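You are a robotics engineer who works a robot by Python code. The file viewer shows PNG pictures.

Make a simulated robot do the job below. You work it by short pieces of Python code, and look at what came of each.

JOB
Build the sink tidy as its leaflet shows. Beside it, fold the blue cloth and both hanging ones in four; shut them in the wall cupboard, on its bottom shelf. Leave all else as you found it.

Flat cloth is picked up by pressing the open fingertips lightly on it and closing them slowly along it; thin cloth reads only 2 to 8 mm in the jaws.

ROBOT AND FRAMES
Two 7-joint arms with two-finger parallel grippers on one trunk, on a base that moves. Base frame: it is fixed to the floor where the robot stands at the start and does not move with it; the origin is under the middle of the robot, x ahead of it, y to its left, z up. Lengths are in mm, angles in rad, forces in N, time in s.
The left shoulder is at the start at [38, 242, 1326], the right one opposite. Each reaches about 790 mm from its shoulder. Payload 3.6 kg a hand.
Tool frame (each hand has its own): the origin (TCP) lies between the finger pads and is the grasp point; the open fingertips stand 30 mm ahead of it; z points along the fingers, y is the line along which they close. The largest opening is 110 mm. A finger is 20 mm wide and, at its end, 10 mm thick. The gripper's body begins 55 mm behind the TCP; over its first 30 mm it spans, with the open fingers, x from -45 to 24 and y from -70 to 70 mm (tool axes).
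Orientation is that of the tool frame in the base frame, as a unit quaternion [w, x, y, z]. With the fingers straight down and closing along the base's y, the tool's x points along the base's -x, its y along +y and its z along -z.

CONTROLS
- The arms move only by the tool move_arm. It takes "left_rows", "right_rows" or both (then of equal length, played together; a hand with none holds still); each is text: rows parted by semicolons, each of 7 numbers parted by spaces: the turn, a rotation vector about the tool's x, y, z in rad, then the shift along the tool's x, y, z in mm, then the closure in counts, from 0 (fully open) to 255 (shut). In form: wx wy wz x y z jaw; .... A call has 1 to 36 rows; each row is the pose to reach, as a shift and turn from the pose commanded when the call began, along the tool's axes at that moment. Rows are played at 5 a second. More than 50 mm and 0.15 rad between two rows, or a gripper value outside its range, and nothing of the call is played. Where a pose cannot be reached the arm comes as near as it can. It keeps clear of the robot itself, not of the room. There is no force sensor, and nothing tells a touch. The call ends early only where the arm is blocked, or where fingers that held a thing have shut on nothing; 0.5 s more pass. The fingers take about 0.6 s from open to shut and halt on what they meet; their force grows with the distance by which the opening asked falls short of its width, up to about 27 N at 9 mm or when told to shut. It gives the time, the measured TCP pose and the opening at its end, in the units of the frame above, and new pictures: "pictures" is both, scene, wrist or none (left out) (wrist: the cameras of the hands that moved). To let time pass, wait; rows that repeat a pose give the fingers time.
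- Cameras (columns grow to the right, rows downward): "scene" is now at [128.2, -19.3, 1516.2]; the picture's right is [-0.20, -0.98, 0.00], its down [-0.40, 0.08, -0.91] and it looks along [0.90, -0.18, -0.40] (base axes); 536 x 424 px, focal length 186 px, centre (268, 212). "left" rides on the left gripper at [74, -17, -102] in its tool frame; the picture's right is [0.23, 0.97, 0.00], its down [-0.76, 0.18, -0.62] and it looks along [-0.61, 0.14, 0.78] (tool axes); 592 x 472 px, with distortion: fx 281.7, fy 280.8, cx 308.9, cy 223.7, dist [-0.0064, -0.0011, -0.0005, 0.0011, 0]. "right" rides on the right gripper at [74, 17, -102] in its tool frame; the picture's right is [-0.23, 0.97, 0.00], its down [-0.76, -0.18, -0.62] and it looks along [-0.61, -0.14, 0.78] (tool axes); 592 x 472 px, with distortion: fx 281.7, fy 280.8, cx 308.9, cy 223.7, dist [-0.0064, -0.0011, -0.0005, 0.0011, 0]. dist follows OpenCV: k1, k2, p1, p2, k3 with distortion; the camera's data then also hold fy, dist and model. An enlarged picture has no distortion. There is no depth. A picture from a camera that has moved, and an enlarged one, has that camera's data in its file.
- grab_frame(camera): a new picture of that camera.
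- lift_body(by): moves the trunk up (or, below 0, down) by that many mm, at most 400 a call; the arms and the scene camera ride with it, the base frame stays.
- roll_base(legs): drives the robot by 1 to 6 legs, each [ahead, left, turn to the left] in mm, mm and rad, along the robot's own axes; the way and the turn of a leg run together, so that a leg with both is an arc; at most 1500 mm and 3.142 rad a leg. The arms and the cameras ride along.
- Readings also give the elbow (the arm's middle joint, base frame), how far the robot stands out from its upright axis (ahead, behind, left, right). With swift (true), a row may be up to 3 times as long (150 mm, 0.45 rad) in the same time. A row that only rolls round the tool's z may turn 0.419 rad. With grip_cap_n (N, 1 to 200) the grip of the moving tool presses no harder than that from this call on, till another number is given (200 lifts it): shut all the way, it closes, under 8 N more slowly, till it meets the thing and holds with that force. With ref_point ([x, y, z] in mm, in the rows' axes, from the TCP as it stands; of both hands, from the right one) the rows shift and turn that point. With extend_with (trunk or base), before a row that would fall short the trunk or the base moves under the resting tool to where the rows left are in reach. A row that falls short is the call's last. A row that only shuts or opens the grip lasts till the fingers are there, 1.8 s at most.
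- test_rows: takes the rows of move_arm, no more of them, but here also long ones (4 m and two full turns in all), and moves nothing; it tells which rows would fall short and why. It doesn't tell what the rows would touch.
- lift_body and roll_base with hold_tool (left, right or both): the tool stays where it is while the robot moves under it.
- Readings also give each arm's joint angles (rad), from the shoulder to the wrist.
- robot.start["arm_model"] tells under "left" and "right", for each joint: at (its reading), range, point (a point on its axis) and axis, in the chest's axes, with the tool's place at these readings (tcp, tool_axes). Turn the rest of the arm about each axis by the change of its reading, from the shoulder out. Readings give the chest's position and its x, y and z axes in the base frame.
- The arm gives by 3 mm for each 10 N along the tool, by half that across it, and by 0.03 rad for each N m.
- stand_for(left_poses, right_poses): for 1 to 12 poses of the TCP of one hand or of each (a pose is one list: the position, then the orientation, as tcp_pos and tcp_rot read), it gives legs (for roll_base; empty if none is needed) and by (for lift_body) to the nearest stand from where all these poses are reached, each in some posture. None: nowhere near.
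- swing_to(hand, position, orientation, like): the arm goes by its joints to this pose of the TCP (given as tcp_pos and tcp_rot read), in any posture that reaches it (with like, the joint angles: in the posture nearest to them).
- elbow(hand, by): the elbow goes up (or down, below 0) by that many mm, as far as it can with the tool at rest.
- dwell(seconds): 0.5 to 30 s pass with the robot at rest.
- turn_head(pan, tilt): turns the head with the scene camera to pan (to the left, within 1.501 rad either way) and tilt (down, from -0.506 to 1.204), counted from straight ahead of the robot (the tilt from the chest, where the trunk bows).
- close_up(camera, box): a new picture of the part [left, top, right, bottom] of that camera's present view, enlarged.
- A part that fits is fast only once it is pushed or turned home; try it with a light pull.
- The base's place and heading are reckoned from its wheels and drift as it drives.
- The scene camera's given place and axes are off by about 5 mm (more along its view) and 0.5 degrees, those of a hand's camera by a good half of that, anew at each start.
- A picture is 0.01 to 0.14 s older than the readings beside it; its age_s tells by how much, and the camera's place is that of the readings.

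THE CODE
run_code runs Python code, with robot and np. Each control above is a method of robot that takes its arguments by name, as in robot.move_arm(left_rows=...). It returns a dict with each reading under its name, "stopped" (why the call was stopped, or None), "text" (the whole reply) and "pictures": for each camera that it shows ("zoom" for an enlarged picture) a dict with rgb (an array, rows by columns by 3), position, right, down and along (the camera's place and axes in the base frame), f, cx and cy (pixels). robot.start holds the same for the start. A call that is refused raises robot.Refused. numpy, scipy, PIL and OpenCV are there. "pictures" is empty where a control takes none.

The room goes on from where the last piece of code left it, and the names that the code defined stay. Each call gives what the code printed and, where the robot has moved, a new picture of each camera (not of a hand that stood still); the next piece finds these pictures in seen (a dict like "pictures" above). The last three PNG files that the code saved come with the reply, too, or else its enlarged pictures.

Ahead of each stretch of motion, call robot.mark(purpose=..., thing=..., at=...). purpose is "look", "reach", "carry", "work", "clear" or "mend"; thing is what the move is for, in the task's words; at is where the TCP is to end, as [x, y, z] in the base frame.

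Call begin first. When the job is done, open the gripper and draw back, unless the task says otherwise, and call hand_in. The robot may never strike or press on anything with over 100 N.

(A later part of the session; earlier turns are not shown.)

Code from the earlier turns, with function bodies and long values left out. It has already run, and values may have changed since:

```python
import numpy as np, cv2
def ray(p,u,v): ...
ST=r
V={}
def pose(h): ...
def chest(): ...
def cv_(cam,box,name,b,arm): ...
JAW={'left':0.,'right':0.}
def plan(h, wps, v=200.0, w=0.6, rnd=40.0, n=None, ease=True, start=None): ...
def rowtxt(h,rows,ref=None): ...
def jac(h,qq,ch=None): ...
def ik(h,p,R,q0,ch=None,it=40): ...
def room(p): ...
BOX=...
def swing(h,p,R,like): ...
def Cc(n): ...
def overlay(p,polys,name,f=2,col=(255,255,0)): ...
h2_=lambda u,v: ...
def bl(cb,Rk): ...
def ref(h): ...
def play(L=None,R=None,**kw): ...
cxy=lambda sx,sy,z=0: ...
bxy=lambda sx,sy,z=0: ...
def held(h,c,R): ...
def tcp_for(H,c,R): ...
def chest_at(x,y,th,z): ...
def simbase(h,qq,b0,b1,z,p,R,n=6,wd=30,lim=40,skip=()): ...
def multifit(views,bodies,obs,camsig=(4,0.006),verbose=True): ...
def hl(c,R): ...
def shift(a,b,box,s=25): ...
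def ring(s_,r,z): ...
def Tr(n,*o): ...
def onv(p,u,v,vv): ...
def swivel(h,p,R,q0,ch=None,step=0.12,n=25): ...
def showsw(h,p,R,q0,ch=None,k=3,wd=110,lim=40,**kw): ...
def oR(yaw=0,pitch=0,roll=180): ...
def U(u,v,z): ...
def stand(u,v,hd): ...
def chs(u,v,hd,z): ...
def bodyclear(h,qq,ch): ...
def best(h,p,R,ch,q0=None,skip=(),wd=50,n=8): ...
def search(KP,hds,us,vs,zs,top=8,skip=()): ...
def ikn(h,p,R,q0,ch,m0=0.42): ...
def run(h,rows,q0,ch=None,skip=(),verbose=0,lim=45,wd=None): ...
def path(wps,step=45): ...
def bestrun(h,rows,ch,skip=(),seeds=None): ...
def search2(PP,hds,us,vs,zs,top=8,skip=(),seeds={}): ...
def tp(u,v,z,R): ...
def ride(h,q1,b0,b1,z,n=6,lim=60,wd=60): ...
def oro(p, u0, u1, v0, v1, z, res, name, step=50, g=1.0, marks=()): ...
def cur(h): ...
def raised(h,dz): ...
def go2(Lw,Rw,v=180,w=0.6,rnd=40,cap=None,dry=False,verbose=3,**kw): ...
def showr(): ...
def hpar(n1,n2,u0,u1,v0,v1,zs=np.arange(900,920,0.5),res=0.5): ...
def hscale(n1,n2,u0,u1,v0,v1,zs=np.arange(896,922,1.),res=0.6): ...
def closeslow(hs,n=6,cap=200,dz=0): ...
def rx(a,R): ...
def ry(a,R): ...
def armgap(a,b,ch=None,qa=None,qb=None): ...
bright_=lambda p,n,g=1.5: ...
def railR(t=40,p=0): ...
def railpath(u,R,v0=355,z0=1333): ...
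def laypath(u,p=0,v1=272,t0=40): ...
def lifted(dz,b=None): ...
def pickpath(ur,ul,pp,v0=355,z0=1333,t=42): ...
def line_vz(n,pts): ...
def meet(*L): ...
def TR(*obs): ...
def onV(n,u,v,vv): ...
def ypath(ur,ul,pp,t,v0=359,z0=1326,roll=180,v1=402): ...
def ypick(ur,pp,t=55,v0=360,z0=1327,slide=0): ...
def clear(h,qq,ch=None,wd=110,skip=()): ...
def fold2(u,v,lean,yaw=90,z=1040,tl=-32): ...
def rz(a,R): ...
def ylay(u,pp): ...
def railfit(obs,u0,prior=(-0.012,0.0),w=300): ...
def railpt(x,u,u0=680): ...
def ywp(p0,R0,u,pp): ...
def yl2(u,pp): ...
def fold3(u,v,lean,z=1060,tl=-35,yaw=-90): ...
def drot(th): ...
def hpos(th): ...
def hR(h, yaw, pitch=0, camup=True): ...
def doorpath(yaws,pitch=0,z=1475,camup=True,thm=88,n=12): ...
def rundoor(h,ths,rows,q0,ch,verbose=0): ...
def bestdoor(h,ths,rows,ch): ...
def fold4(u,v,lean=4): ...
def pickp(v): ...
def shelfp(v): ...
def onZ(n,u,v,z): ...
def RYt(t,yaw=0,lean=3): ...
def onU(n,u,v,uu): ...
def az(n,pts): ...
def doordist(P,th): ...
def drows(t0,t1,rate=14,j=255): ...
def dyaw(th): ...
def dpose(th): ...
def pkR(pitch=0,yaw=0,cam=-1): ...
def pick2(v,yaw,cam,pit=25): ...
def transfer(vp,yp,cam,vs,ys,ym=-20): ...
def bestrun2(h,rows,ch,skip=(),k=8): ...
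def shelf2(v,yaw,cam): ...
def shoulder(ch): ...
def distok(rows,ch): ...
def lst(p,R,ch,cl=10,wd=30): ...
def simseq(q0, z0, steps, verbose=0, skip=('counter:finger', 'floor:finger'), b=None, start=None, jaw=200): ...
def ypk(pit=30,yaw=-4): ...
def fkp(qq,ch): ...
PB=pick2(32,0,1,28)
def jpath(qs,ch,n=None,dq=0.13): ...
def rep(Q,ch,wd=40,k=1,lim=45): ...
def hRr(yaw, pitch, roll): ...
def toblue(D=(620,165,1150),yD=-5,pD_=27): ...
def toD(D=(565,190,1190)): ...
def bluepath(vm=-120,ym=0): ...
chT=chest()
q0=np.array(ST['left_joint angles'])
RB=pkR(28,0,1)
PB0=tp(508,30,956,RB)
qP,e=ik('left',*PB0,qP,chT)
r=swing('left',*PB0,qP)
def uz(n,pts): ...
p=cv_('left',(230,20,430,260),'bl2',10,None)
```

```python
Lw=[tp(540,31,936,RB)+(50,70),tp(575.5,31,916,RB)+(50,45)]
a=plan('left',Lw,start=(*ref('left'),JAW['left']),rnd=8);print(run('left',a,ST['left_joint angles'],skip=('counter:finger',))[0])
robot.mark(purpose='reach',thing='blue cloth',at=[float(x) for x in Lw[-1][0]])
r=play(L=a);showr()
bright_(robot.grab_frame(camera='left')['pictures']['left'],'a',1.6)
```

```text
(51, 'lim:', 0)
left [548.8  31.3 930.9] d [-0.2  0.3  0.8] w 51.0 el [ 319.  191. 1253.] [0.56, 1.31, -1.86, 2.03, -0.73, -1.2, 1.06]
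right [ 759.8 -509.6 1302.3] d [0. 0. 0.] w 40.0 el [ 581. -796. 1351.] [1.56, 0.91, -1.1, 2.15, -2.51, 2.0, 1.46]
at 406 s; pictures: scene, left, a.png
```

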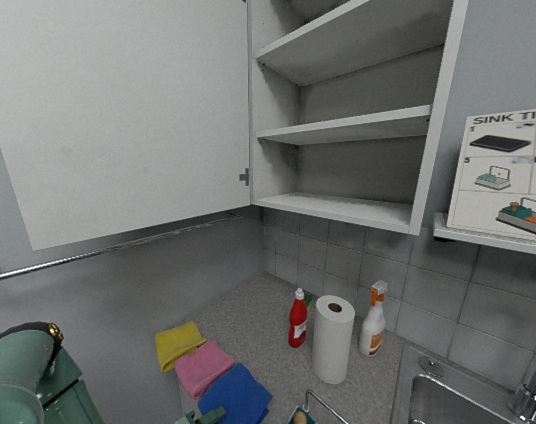

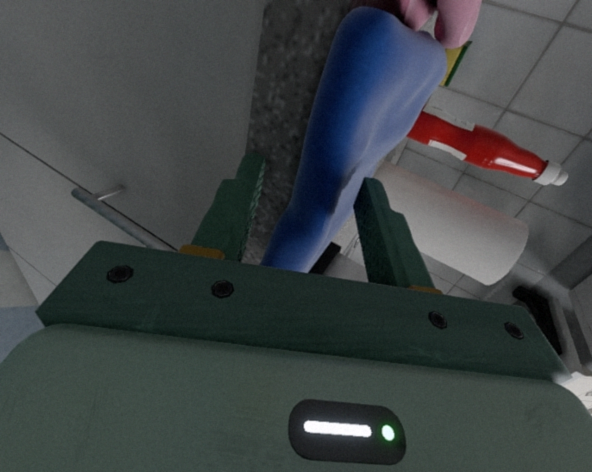

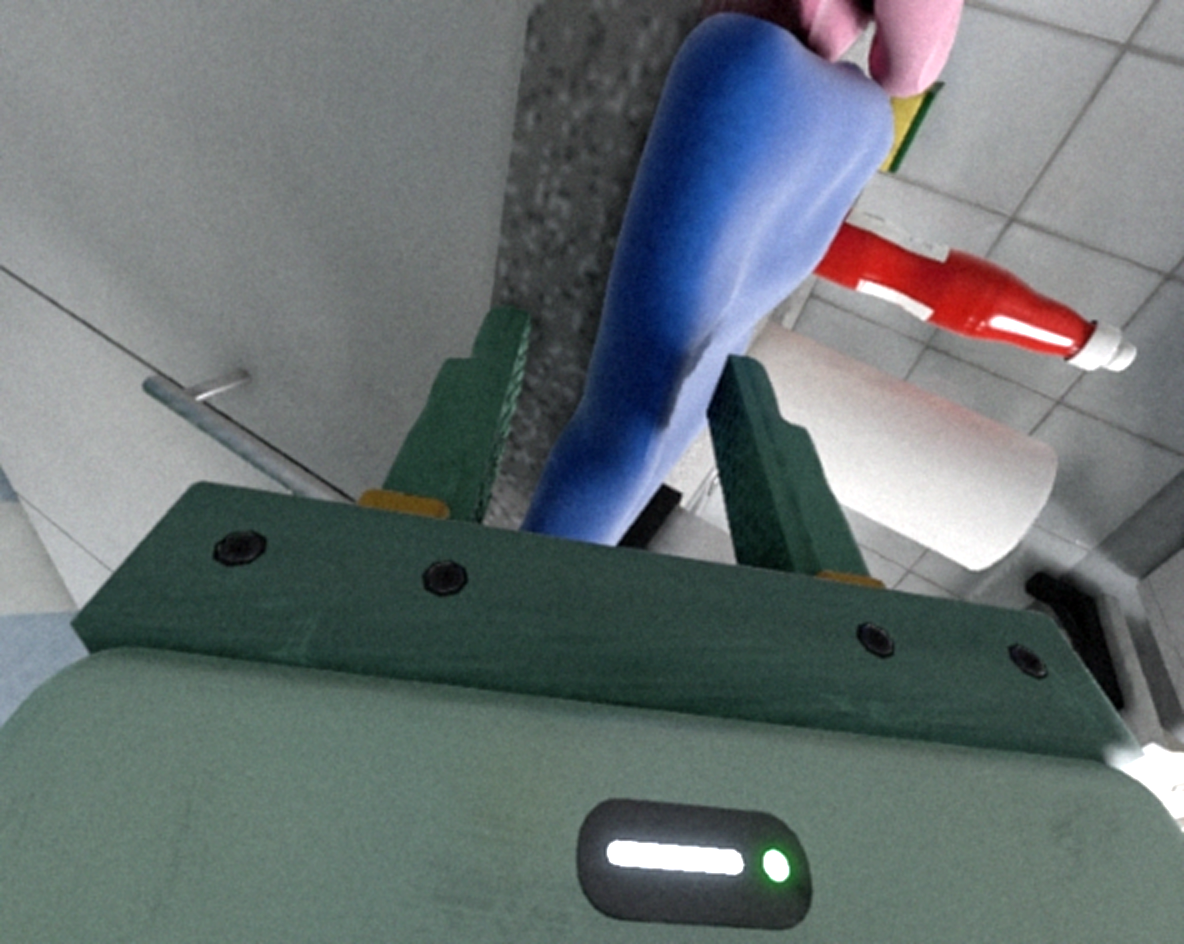

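```python
r=closeslow(['left'],n=3);showr()
if ST['left_gripper_width']>6:
    Lw=[tp(610,31,962,RB)+(0,90),tp(700,25,1075,RB)+(0,130),tp(745,-20,1140,pkR(20,0,1))+(0,130)]
    a=plan('left',Lw,start=(*ref('left'),255),rnd=25);print(run('left',a,ST['left_joint angles'],skip=('counter:finger',))[0])
    robot.mark(purpose='carry',thing='blue cloth',at=[float(x) for x in shelf2(-182,0,1)[5][0]])
    r=play(L=a);showr()
    p=cv_('scene',(190,250,360,400),'bs2',10,None); bright_(p,'a',1.4)
```

```text
left [549.   30.9 931. ] d [-0.1 -0.1  0.9] w 9.2 el [ 319.  191. 1252.] [0.56, 1.31, -1.85, 2.03, -0.74, -1.21, 1.06]
right [ 759.7 -509.7 1302.3] d [0. 0. 0.] w 40.0 el [ 581. -796. 1351.] [1.56, 0.91, -1.1, 2.15, -2.51, 2.0, 1.46]
(23, 'lim:', 13)
left [ 716.6  -19.8 1150.9] d [-0.1  0.2  0.6] w 9.0 el [ 365.  196. 1299.] [1.1, 1.32, -1.57, 2.35, 0.11, -1.12, 0.36]
right [ 759.9 -509.5 1302.2] d [0. 0. 0.] w 40.0 el [ 581. -796. 1351.] [1.56, 0.91, -1.1, 2.15, -2.51, 2.0, 1.46]
at 411 s; pictures: scene, left, a.png
```

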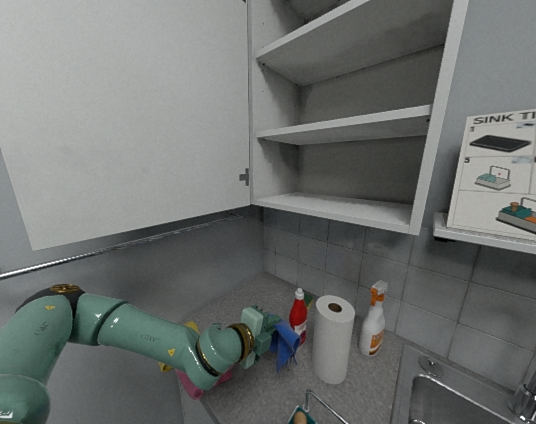

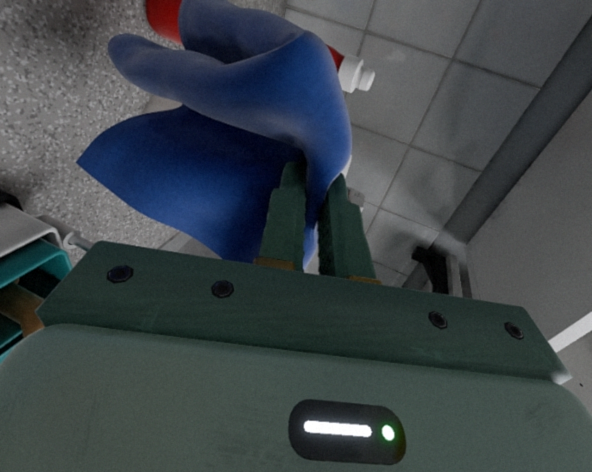

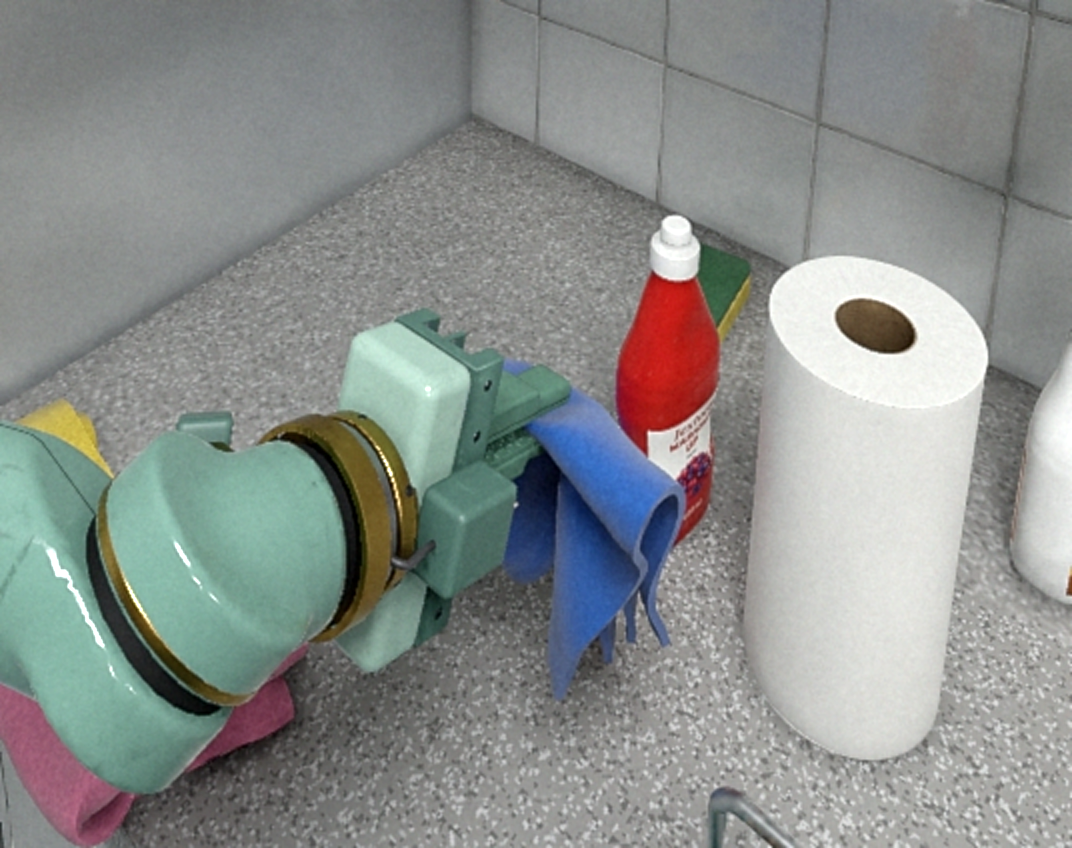

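```python
V['bl3']=(robot.grab_frame(camera='left')['pictures']['left'],'left',10,None);bright_(V['bl3'][0],'b',1.8)
p=cv_('scene',(255,310,315,380),'bs3',10,None); bright_(p,'a',1.5)
tipn=room(pose('left')[0]+30*pose('left')[1].apply([0,0,1]));print(tipn)
print('corner',TR(('bs2',558,697),('bl3',154,326)))
print('tube end',TR(('bs2',525,578),('bl3',220,90)))
```

```text
[ 744.9  -19.7 1140.8]
corner (array([ 719. ,  -49.9, 1002.1]), array([0.1, 0.1]))
tube end (array([766. ,   7.6, 987.6]), array([1.1, 1.1]))
at 412 s; pictures: b.png, a.png
```

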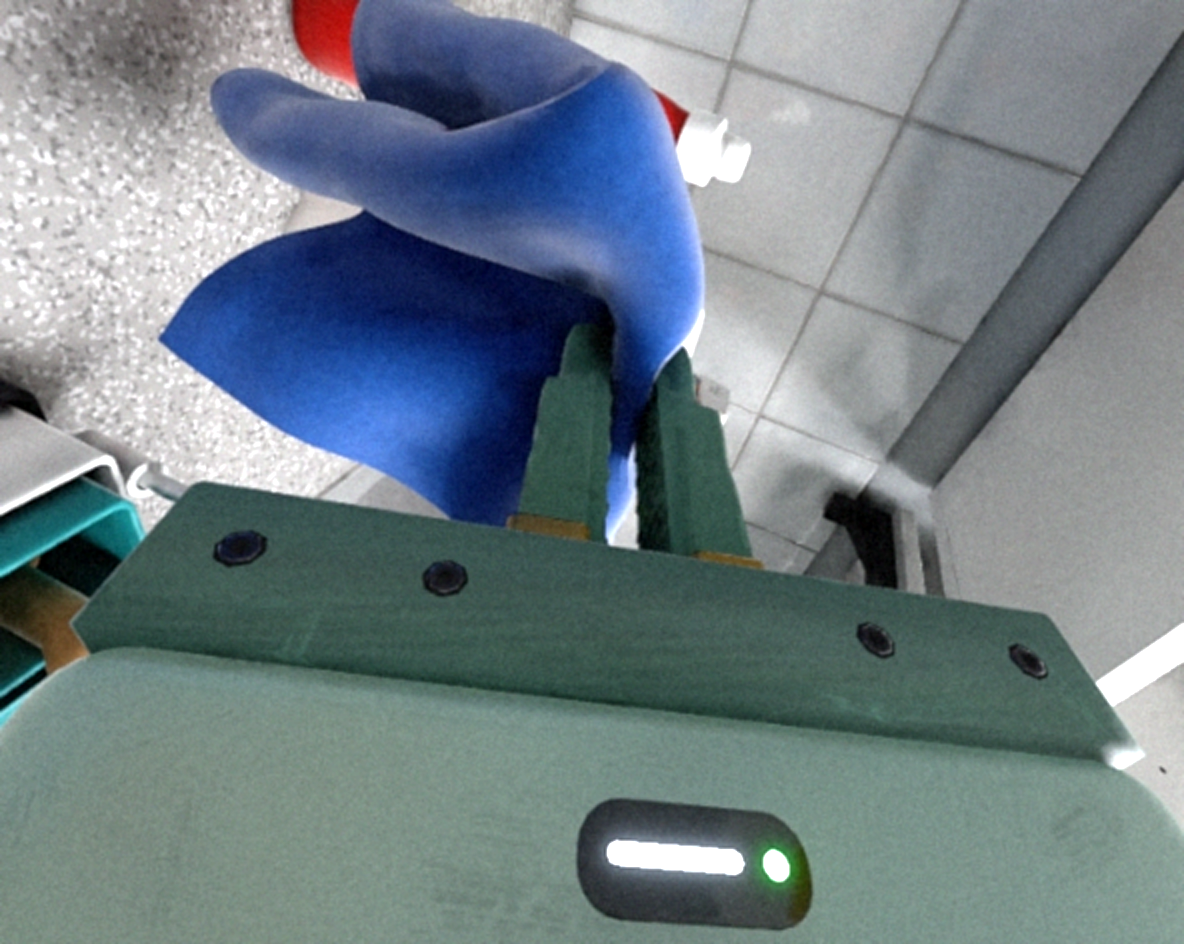

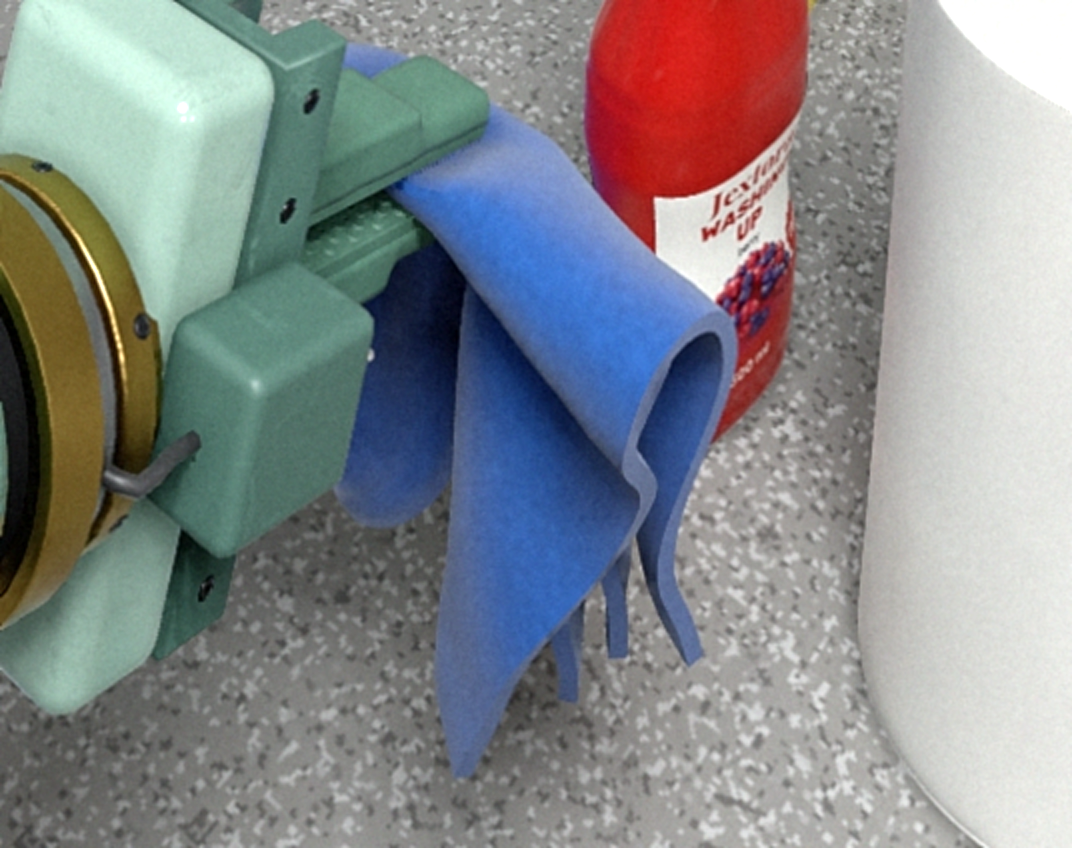

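```python
BOX['ceil']=([886,-283,1651],[1200,222,1672]);BOX['back']=([1162,-2000,1417],[1500,900,2500]);BOX['floor']=([879,-283,1417],[1200,222,1437])
def shelf3(v,yaw,cam,deep=1060):
    t=np.tan(np.radians(yaw));k=(deep-925)/135
    return [tp(u,v+(u-1000)*t,z,pkR(p_,yaw,cam)) for u,z,p_ in((812,1590,-12),(deep,1588,-12),(925+120*k,1563,0),(925+80*k,1536,13),(925+45*k,1504,25),(925+20*k,1475,33),(925,1457,35))]
SB=shelf3(-173,0,1)
Lw=[tp(785,-110,1295,pkR(10,0,1))+(0,150),tp(812,-190,1430,pkR(0,0,1))+(0,170),SB[0]+(0,150)]
a=plan('left',Lw,start=(*ref('left'),255),rnd=50);b,Q=run('left',a,ST['left_joint angles']);print(b)
rws=[(p,R,230) for p,R,_ in path(SB,30)];b2,Q2=run('left',rws,Q[-1],None,('floor:finger',));print(b2);rep(Q2,chest(),wd=12,k=1,lim=40)
t=robot.test_rows(left_rows=rowtxt('left',a,ref('left')))['text'];print(t)
if 'short' not in t and b[0]>10:
    r=play(L=a);showr()
    V['bl4']=(robot.grab_frame(camera='left')['pictures']['left'],'left',10,None);bright_(V['bl4'][0],'b',1.8)
    p=cv_('scene',(290,90,450,260),'bs4',10,None); bright_(p,'a',1.4)
```

```text
(6, 'lim:', 4)
(11, 'ceil:body', 7)
0 [ 783. -173. 1584.] dir [1.  0.  0.2] el [ 541.   82. 1420.] [1.83, 0.64, -1.13, 2.06, 0.8, -1.66, 0.12] {'door': (39, 'upper')} 130
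1 [ 810. -173. 1584.] dir [ 1.  -0.   0.2] el [ 547.   76. 1418.] [1.82, 0.61, -1.15, 1.96, 0.73, -1.56, 0.08] {} 153
2 [ 838. -173. 1583.] dir [ 1.  -0.   0.2] el [ 553.   67. 1416.] [1.81, 0.58, -1.18, 1.86, 0.67, -1.46, 0.04] {} 177
3 [ 865. -173. 1583.] dir [ 1.  -0.   0.2] el [ 560.   58. 1416.] [1.81, 0.55, -1.2, 1.75, 0.61, -1.36, 0.0] {} 195
4 [ 893. -173. 1583.] dir [ 1.  -0.   0.2] el [ 566.   46. 1417.] [1.81, 0.5, -1.22, 1.63, 0.56, -1.25, -0.03] {'ceil': (39, 'finger')} 205
5 [ 920. -173. 1583.] dir [ 1.  -0.   0.2] el [ 573.   33. 1419.] [1.82, 0.46, -1.24, 1.5, 0.51, -1.15, -0.06] {'ceil': (37, 'body')} 210
6 [ 948. -173. 1582.] dir [1.  0.  0.2] el [ 580.   17. 1422.] [1.82, 0.4, -1.26, 1.35, 0.47, -1.04, -0.1] {'ceil': (16, 'body')} 209
7 [ 976. -173. 1582.] dir [1.  0.  0.2] el [ 587.   -3. 1426.] [1.84, 0.33, -1.28, 1.19, 0.43, -0.92, -0.13] {'ceil': (11, 'body')} 200
8 [1003. -173. 1582.] dir [1.  0.  0.2] el [ 593.  -28. 1431.] [1.85, 0.25, -1.31, 1.0, 0.39, -0.79, -0.17] {'ceil': (11, 'body')} 187
9 [1030. -173. 1582.] dir [1.  0.  0.2] el [ 598.  -62. 1438.] [1.87, 0.14, -1.34, 0.74, 0.36, -0.62, -0.22] {'ceil': (11, 'body')} 170
10 [1023. -173. 1572.] dir [ 1.  -0.   0.1] el [ 595.  -51. 1444.] [1.9, 0.18, -1.35, 0.81, 0.59, -0.73, -0.33] {'ceil': (12, 'body')} 173
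11 [1015. -173. 1563.] dir [ 1. -0. -0.] el [ 592.  -45. 1449.] [1.91, 0.2, -1.35, 0.86, 0.78, -0.83, -0.42] {'ceil': (14, 'body')} 174
12 [ 995. -173. 1553.] dir [ 1.  -0.  -0.1] el [ 587.  -29. 1452.] [1.93, 0.25, -1.33, 0.98, 0.95, -1.01, -0.44] {'ceil': (17, 'body')} 181
13 [ 976. -173. 1543.] dir [ 1.  -0.  -0.2] el [ 582.  -19. 1456.] [1.94, 0.28, -1.32, 1.06, 1.1, -1.17, -0.43] {'ceil': (20, 'body')} 185
14 [ 959. -173. 1530.] dir [ 0.9 -0.  -0.3] el [ 579.  -12. 1458.] [1.95, 0.31, -1.3, 1.11, 1.23, -1.3, -0.42] {'ceil': (28, 'body')} 188
15 [ 943. -173. 1517.] dir [ 0.9  0.  -0.4] el [ 577.   -7. 1461.] [1.96, 0.32, -1.3, 1.15, 1.36, -1.43, -0.39] {'ceil': (36, 'body')} 190
16 [ 931. -173. 1504.] dir [ 0.9  0.  -0.5] el [ 575.   -2. 1460.] [1.96, 0.34, -1.3, 1.19, 1.44, -1.51, -0.36] {} 192
17 [ 920. -173. 1491.] dir [ 0.8  0.  -0.5] el [ 574.    2. 1460.] [1.96, 0.35, -1.3, 1.22, 1.52, -1.58, -0.33] {} 194
18 [ 900. -173. 1474.] dir [ 0.8  0.  -0.6] el [ 569.   18. 1455.] [1.95, 0.41, -1.31, 1.35, 1.56, -1.64, -0.24] {} 202
every row is in reach
at 412 s; pictures: scene
```

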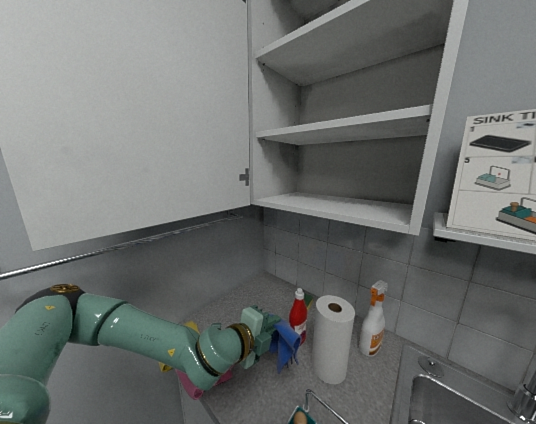

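```python
r=play(L=a);showr()
V['bl4']=(robot.grab_frame(camera='left')['pictures']['left'],'left',10,None);bright_(V['bl4'][0],'b',1.8)
p=cv_('scene',(290,90,450,260),'bs4',10,None); bright_(p,'a',1.4)
```

```text
left [ 781.2 -172.9 1584.4] d [-1.5  0.2  0.6] w 8.8 el [ 542.   81. 1419.] [1.83, 0.64, -1.12, 2.06, 0.8, -1.67, 0.12]
right [ 760.1 -509.7 1302.1] d [0. 0. 0.] w 40.0 el [ 581. -796. 1351.] [1.56, 0.91, -1.1, 2.15, -2.51, 2.0, 1.46]
at 417 s; pictures: scene, left, b.png, a.png
```

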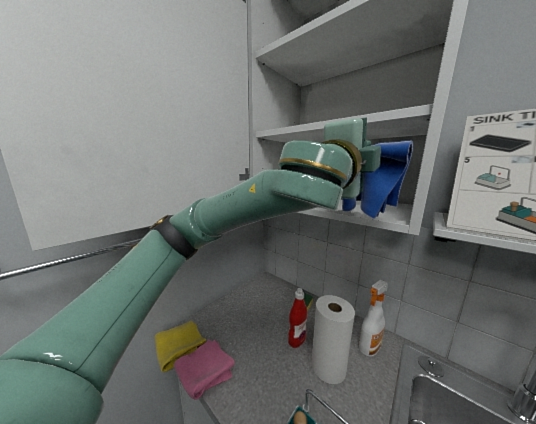

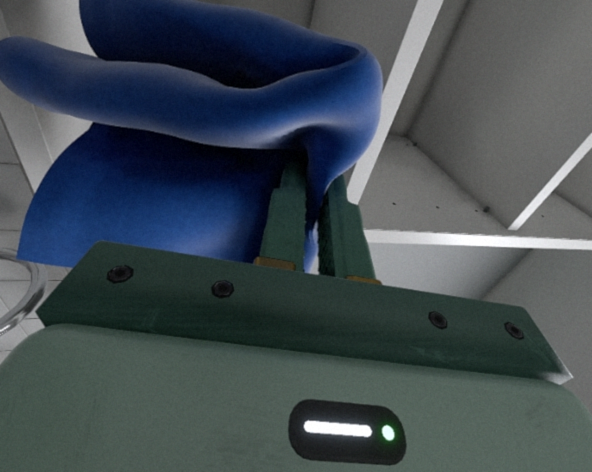

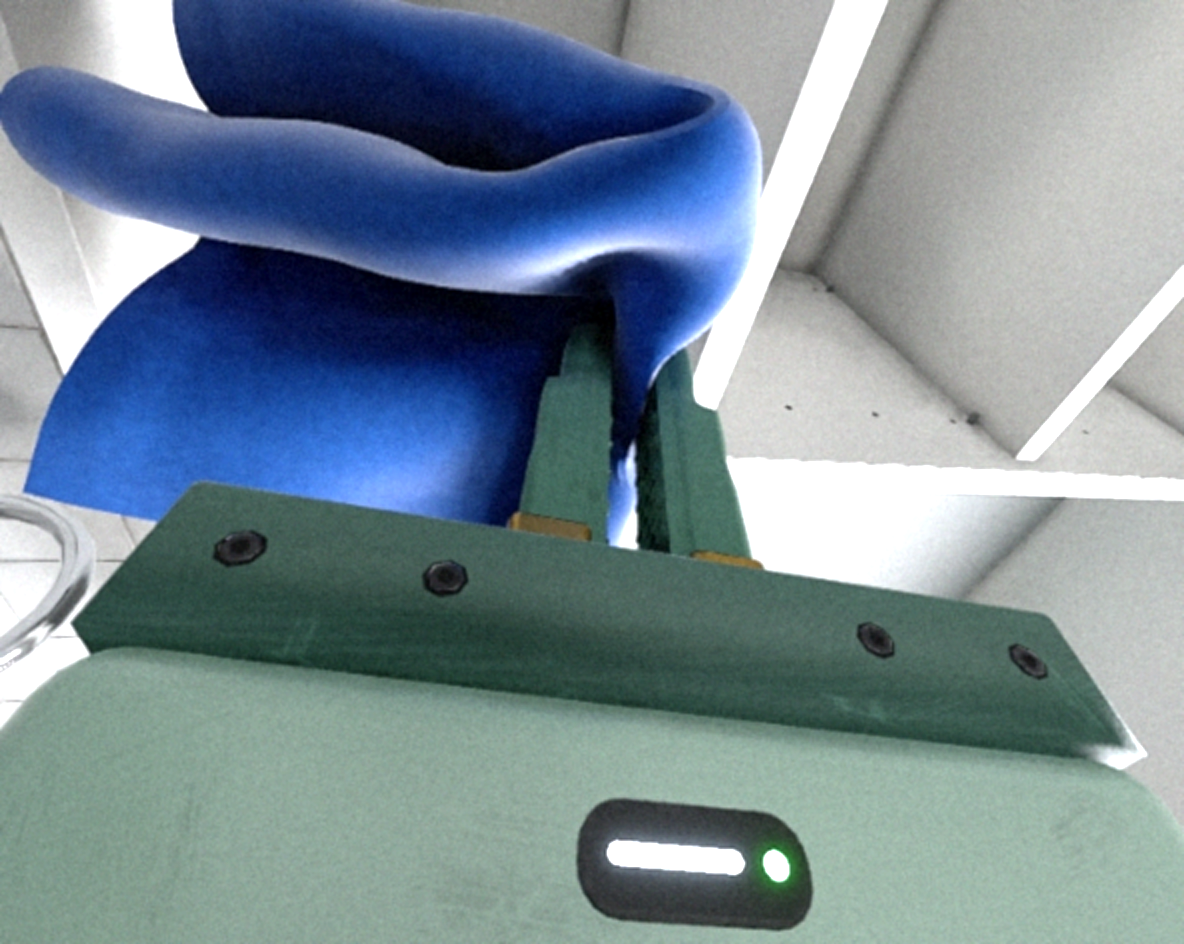

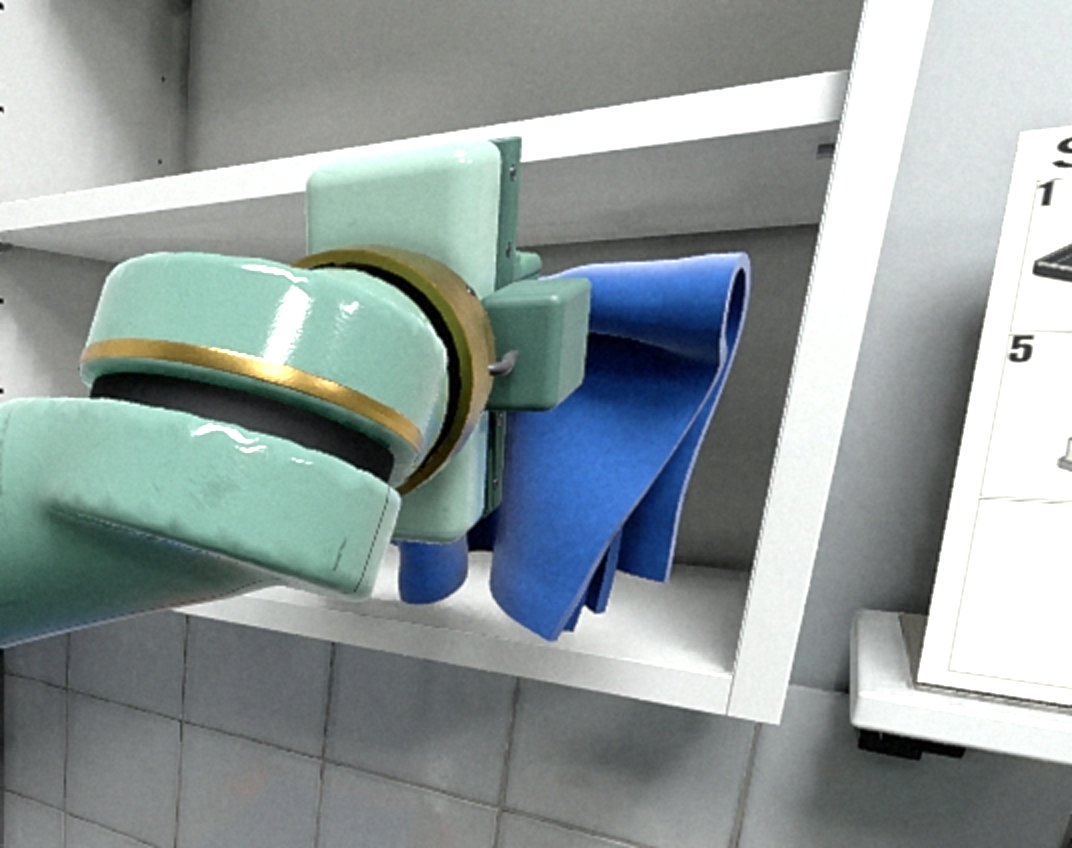

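```python
print('corner',TR(('bs4',553,638),('bl4',25,490)),'tube',TR(('bs4',432,598),('bl4',3,105)))
print('ceil edge',[onU('bl4',*x,888) for x in ((838,0),(770,190),(697,400))],'top',[onU('bl4',*x,888) for x in ((888,0),(718,405))])
print('floor edges',[onU('bl4',*x,881) for x in ((0,225),(60,370),(66,197),(95,308))])
print('ceil R corner',TR(('bl4',716,408),('c2',985,86)))
pts,Rt,J=jac('left',np.array(ST['left_joint angles']));print(room(np.array(pts)).round())
ax6=J[3:,5]/np.linalg.norm(J[3:,5]);ax5=J[3:,4]/np.linalg.norm(J[3:,4]);print(room(ax6).round(2),room(ax5).round(2))
p=cv_('scene',(190,110,400,240),'bs5',10,None)
Wc=pose('left')[0]-190*pose('left')[1].apply([0,0,1])
def circ(c,ax,r):
    e1=np.cross(ax,[1,0,0.1]);e1/=np.linalg.norm(e1);e2=np.cross(ax,e1);t=np.linspace(0,2*np.pi,60);return c+r*(np.outer(np.cos(t),e1)+np.outer(np.sin(t),e2))
up=ax6*np.sign(ax6[2])
overlay(Cc('bs5'),[circ(Wc+up*h_,up,42) for h_ in (40,0,-30,-60)]+[[Wc]],'a');print(room(Wc))
```

```text
corner (array([ 796.5, -208.1, 1458.7]), array([0.8, 0.8])) tube (array([ 849.5, -144.9, 1453.8]), array([3.3, 3.3]))
ceil edge [array([ 888. ,  -81.6, 1655.3]), array([ 888. , -137.9, 1655.9]), array([ 888. , -232.2, 1658.1])] top [array([ 888. ,  -77.8, 1671.9]), array([ 888. , -234.2, 1669.8])]
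floor edges [array([ 881. , -184.9, 1420.7]), array([ 881., -234., 1420.]), array([ 881. , -174.1, 1439.4]), array([ 881. , -209. , 1436.6])]
ceil R corner (array([ 918.3, -258.3, 1682.4]), array([5.6, 5.6]))
[[ 308. -174. 1349.]
 [ 301. -106. 1349.]
 [ 369.  -44. 1366.]
 [ 542.   82. 1419.]
 [ 576.    5. 1467.]
 [ 595. -174. 1545.]
 [ 648. -173. 1556.]
 [ 780. -173. 1585.]]
[-0.3  0.1 -0.9] [-0.1  0.9 -0.4]
[ 595.6 -173.8 1543.8]
at 417 s; pictures: a.png
```

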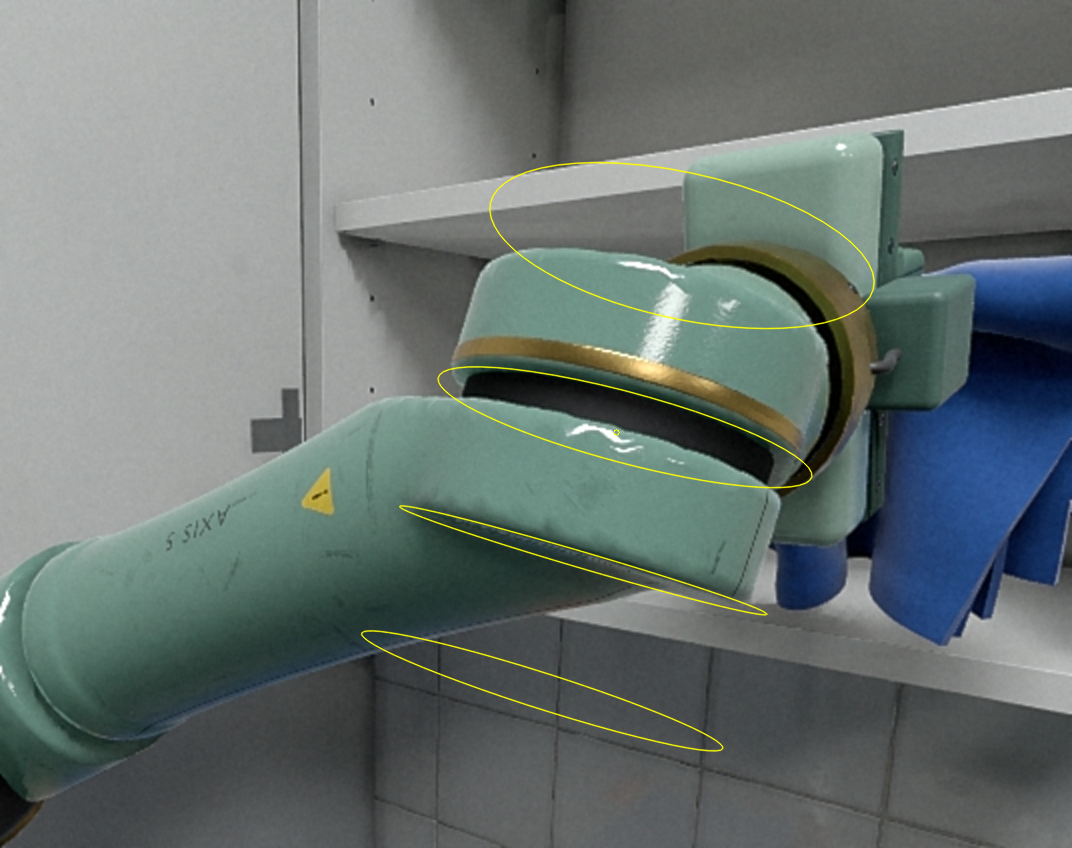

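```python
Lw=[SB[1]+(0,130)]+[w+(0,65) for w in SB[2:]]
a=plan('left',Lw,start=(*ref('left'),255),rnd=10);b,Q=run('left',a,ST['left_joint angles'],None,('floor:finger',));print(len(a),b)
t=robot.test_rows(left_rows=rowtxt('left',a,ref('left')))['text'];print(t)
if 'short' not in t:
    r=play(L=a);showr()
    V['bl5']=(robot.grab_frame(camera='left')['pictures']['left'],'left',10,None);bright_(V['bl5'][0],'b',1.8)
    p=cv_('scene',(320,140,440,240),'bs6',10,None); bright_(p,'a',1.4)
```

```text
25 (11, 'ceil:body', 7)
every row is in reach
left [ 898.7 -172.6 1476. ] d [-1.6  0.6  1.8] w 8.8 el [ 568.   20. 1455.] [1.94, 0.42, -1.3, 1.36, 1.55, -1.66, -0.23]
right [ 760.  -509.8 1302.1] d [0. 0. 0.] w 40.0 el [ 580. -796. 1352.] [1.55, 0.91, -1.1, 2.15, -2.51, 2.0, 1.46]
at 423 s; pictures: scene, left, b.png, a.png
```

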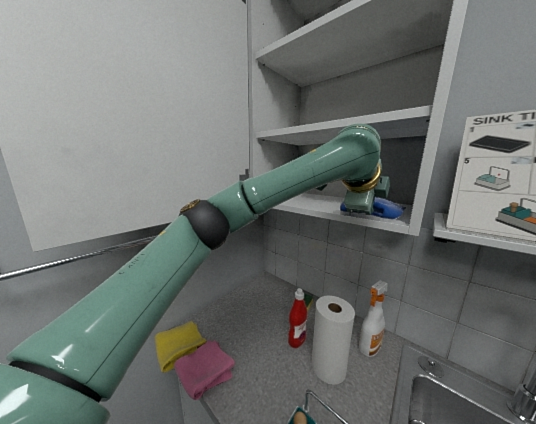

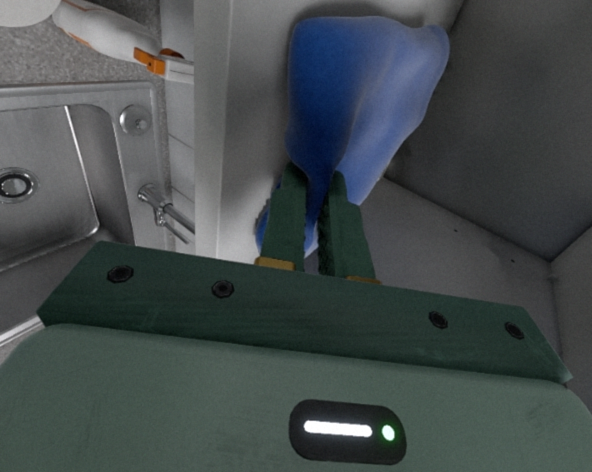

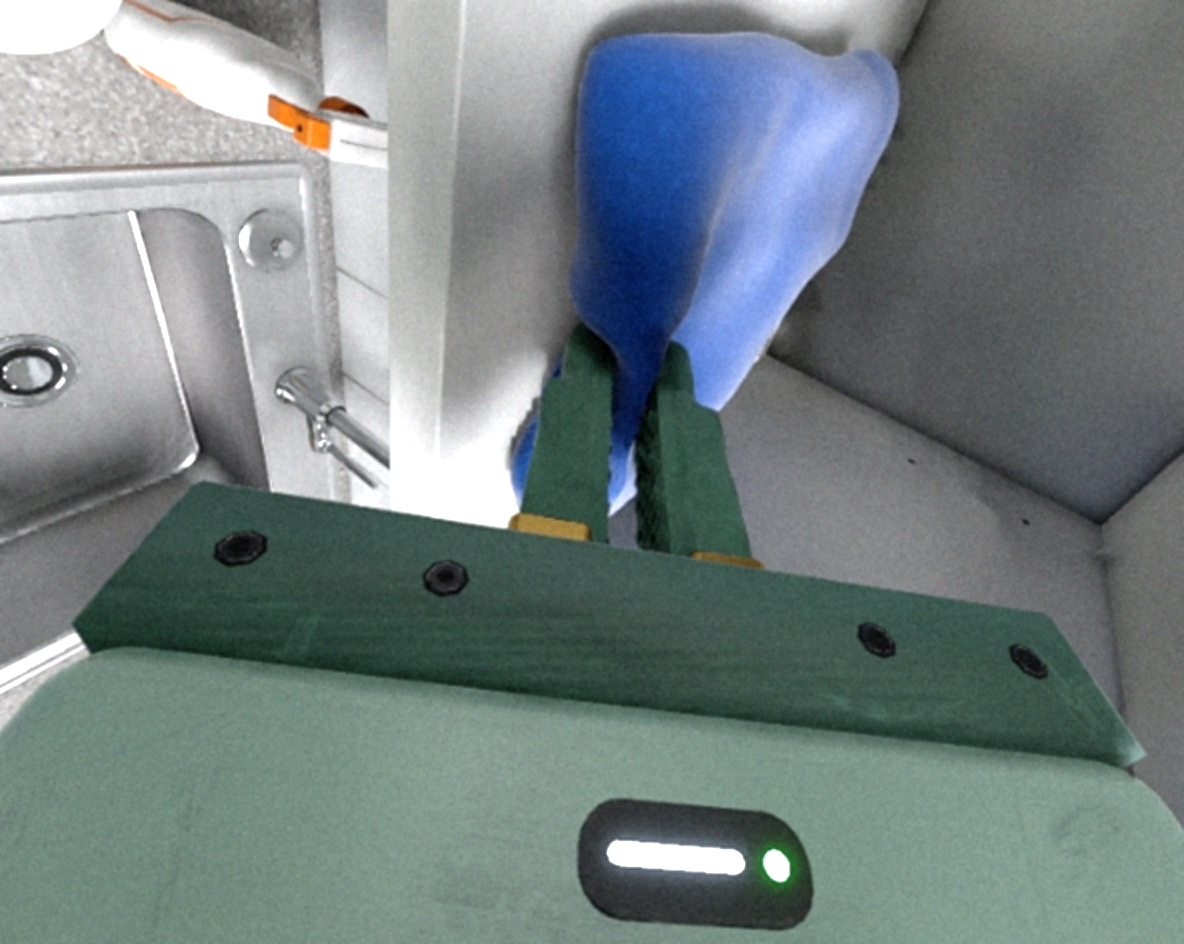

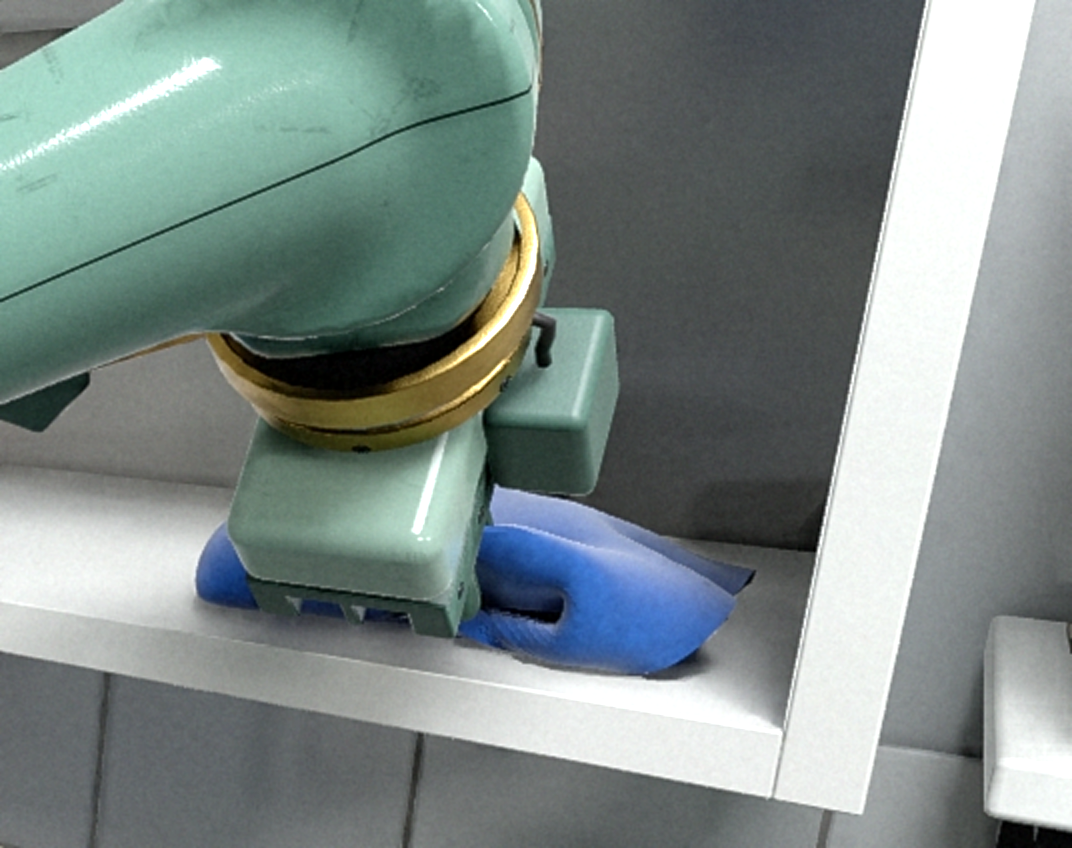

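```python
p=cv_('scene',(355,185,415,228),'bs7',10,None); bright_(p,'a',1.3)
p=cv_('left',(230,130,390,275),'bl6',10,None); bright_(p,'b',1.6)
oro(Cc('bl5'),860,1110,-280,-60,1452,0.3,'c',g=1.6)
print(onZ('bs6',650,673,1438),onZ('bs6',752,580,1445),onZ('bs6',197,598,1442),onZ('bs6',470,640,1440))
```

```text
[ 910.9 -231.  1438. ] [1039.6 -242.9 1445. ] [ 899.9 -109.3 1442. ] [ 908.7 -186.3 1440. ]
at 423 s; pictures: a.png, b.png, c.png
```

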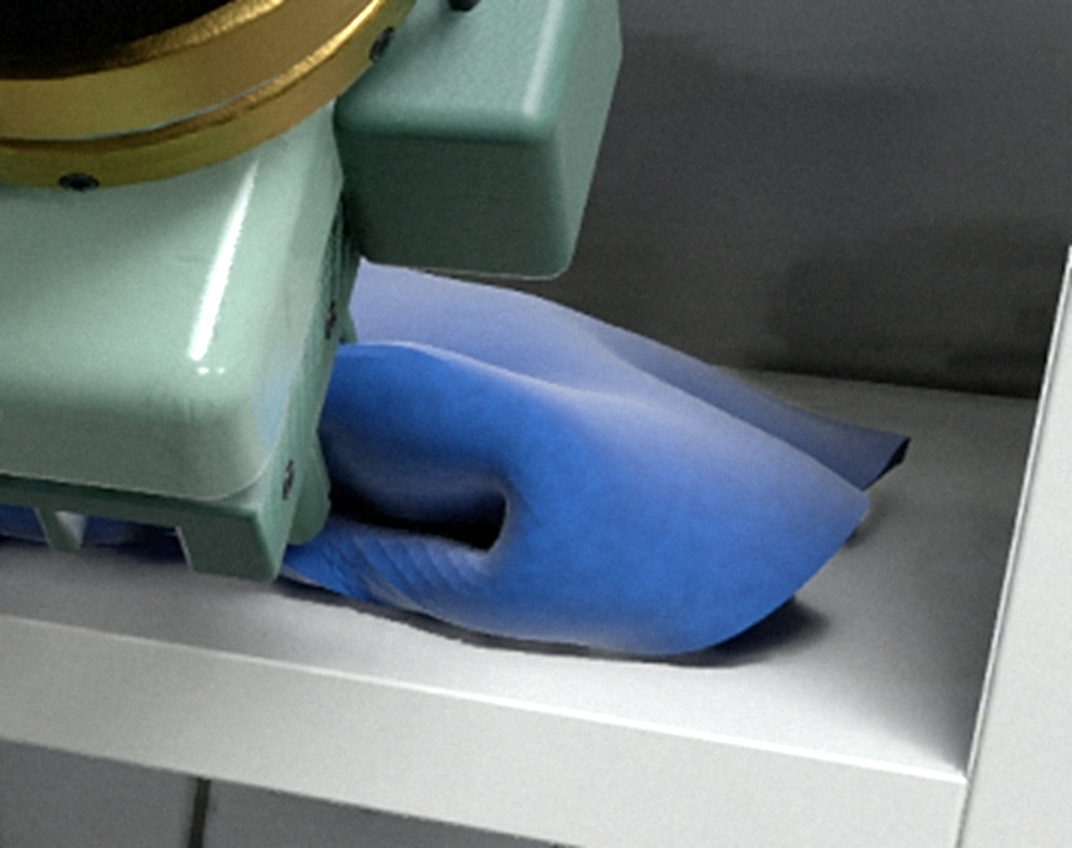

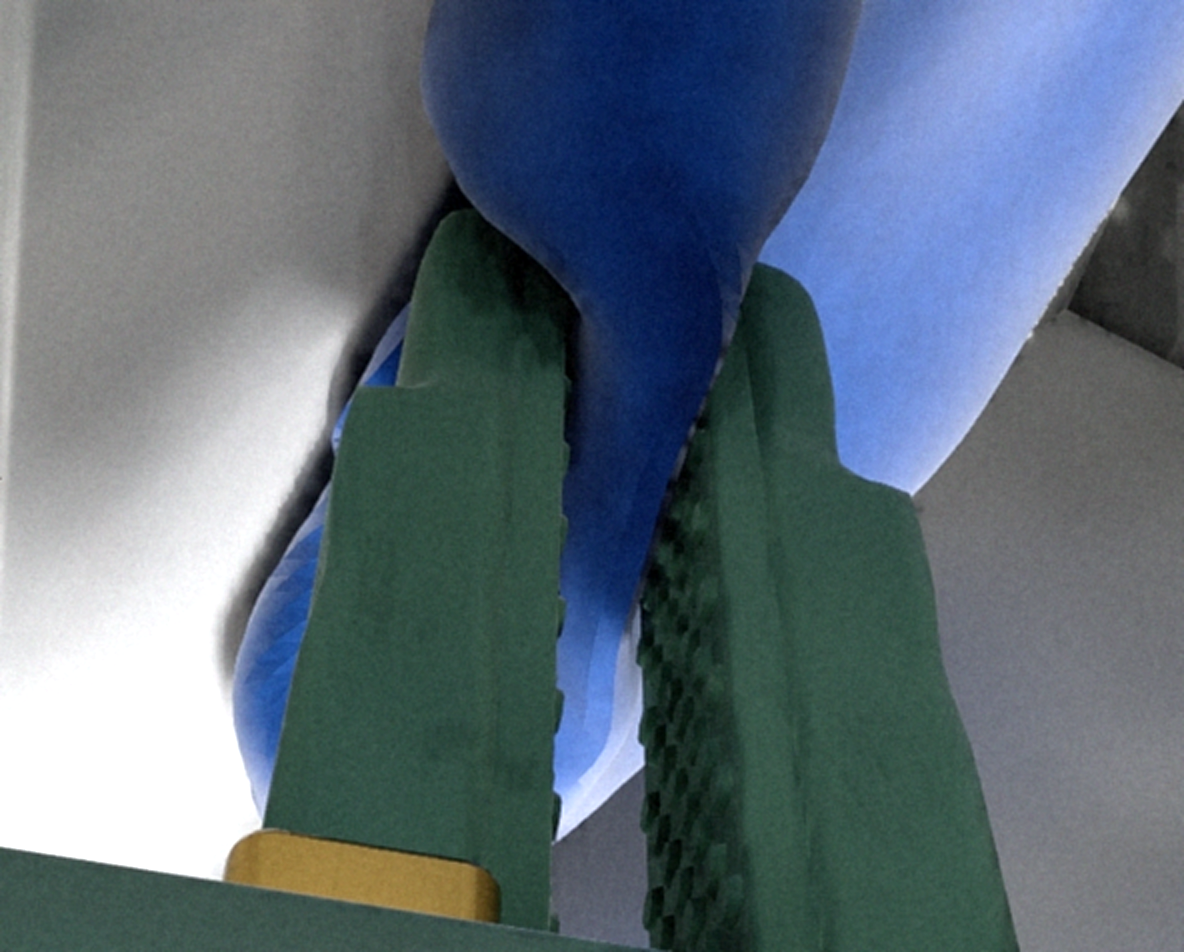

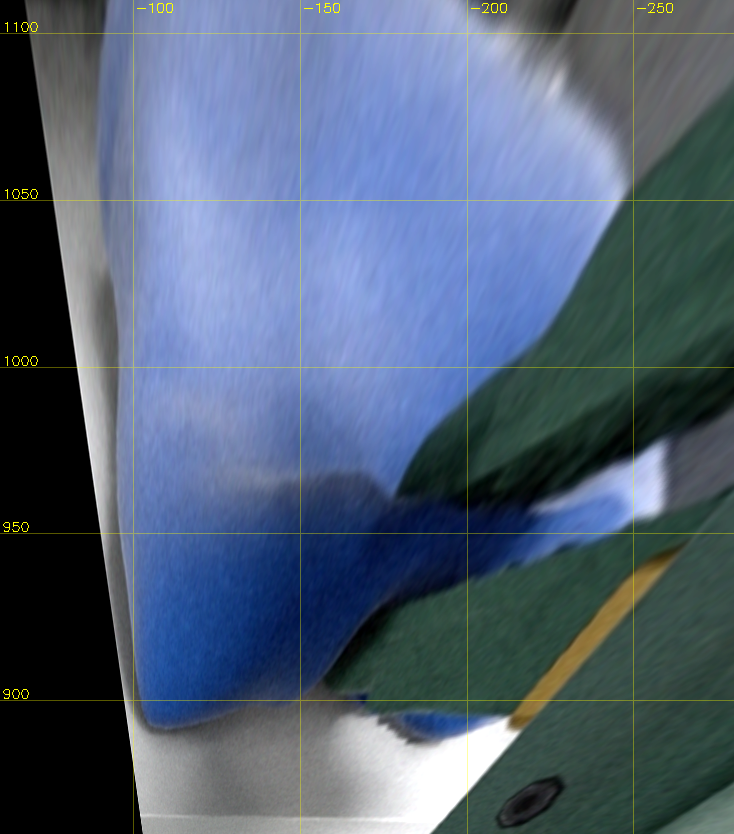

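```python
Lw=[tp(905,-172,1478,pkR(42,0,1))+(0,60),tp(862,-171,1510,pkR(53,0,1))+(0,60)]
a=plan('left',Lw,start=(*ref('left'),255),rnd=15);b,Q=run('left',a,ST['left_joint angles'],None,('floor:finger',),verbose=3);print(len(a),b)
t=robot.test_rows(left_rows=rowtxt('left',a,ref('left')))['text'];print(t)
if 'short' not in t and b[0]>10:
    robot.mark(purpose='mend',thing='blue cloth',at=[float(x) for x in Lw[-1][0]])
    r=play(L=a);showr()
    V['bl7']=(robot.grab_frame(camera='left')['pictures']['left'],'left',10,None);bright_(V['bl7'][0],'b',1.8)
    p=cv_('scene',(325,150,430,235),'bs8',10,None); bright_(p,'a',1.3)
```

```text
l 0 [ 899. -173. 1477.] el [ 569.   17. 1456.] [1.94, 0.41, -1.3, 1.34, 1.58, -1.66, -0.24] {'sideR': (44, 'body')}
l 3 [ 878. -172. 1502.] el [ 564.    3. 1482.] [2.03, 0.36, -1.29, 1.22, 1.81, -1.83, -0.25] {}
l 6 [ 853. -171. 1526.] el [ 555.  -12. 1508.] [2.12, 0.32, -1.3, 1.11, 2.04, -2.02, -0.22] {'ceil': (32, 'body')}
l 8 [ 844. -171. 1534.] el [ 552.  -17. 1516.] [2.15, 0.3, -1.31, 1.06, 2.12, -2.08, -0.2] {'ceil': (30, 'body')}
9 (30, 'ceil:body', 7)
every row is in reach
left [ 842.3 -170.9 1535.2] d [-1.7  0.3  1.2] w 8.8 el [ 552.  -16. 1517.] [2.15, 0.3, -1.31, 1.07, 2.12, -2.09, -0.19]
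right [ 760.  -509.9 1302.1] d [0. 0. 0.] w 40.0 el [ 580. -796. 1352.] [1.55, 0.91, -1.1, 2.15, -2.51, 2.0, 1.46]
at 425 s; pictures: scene, left, b.png, a.png
```

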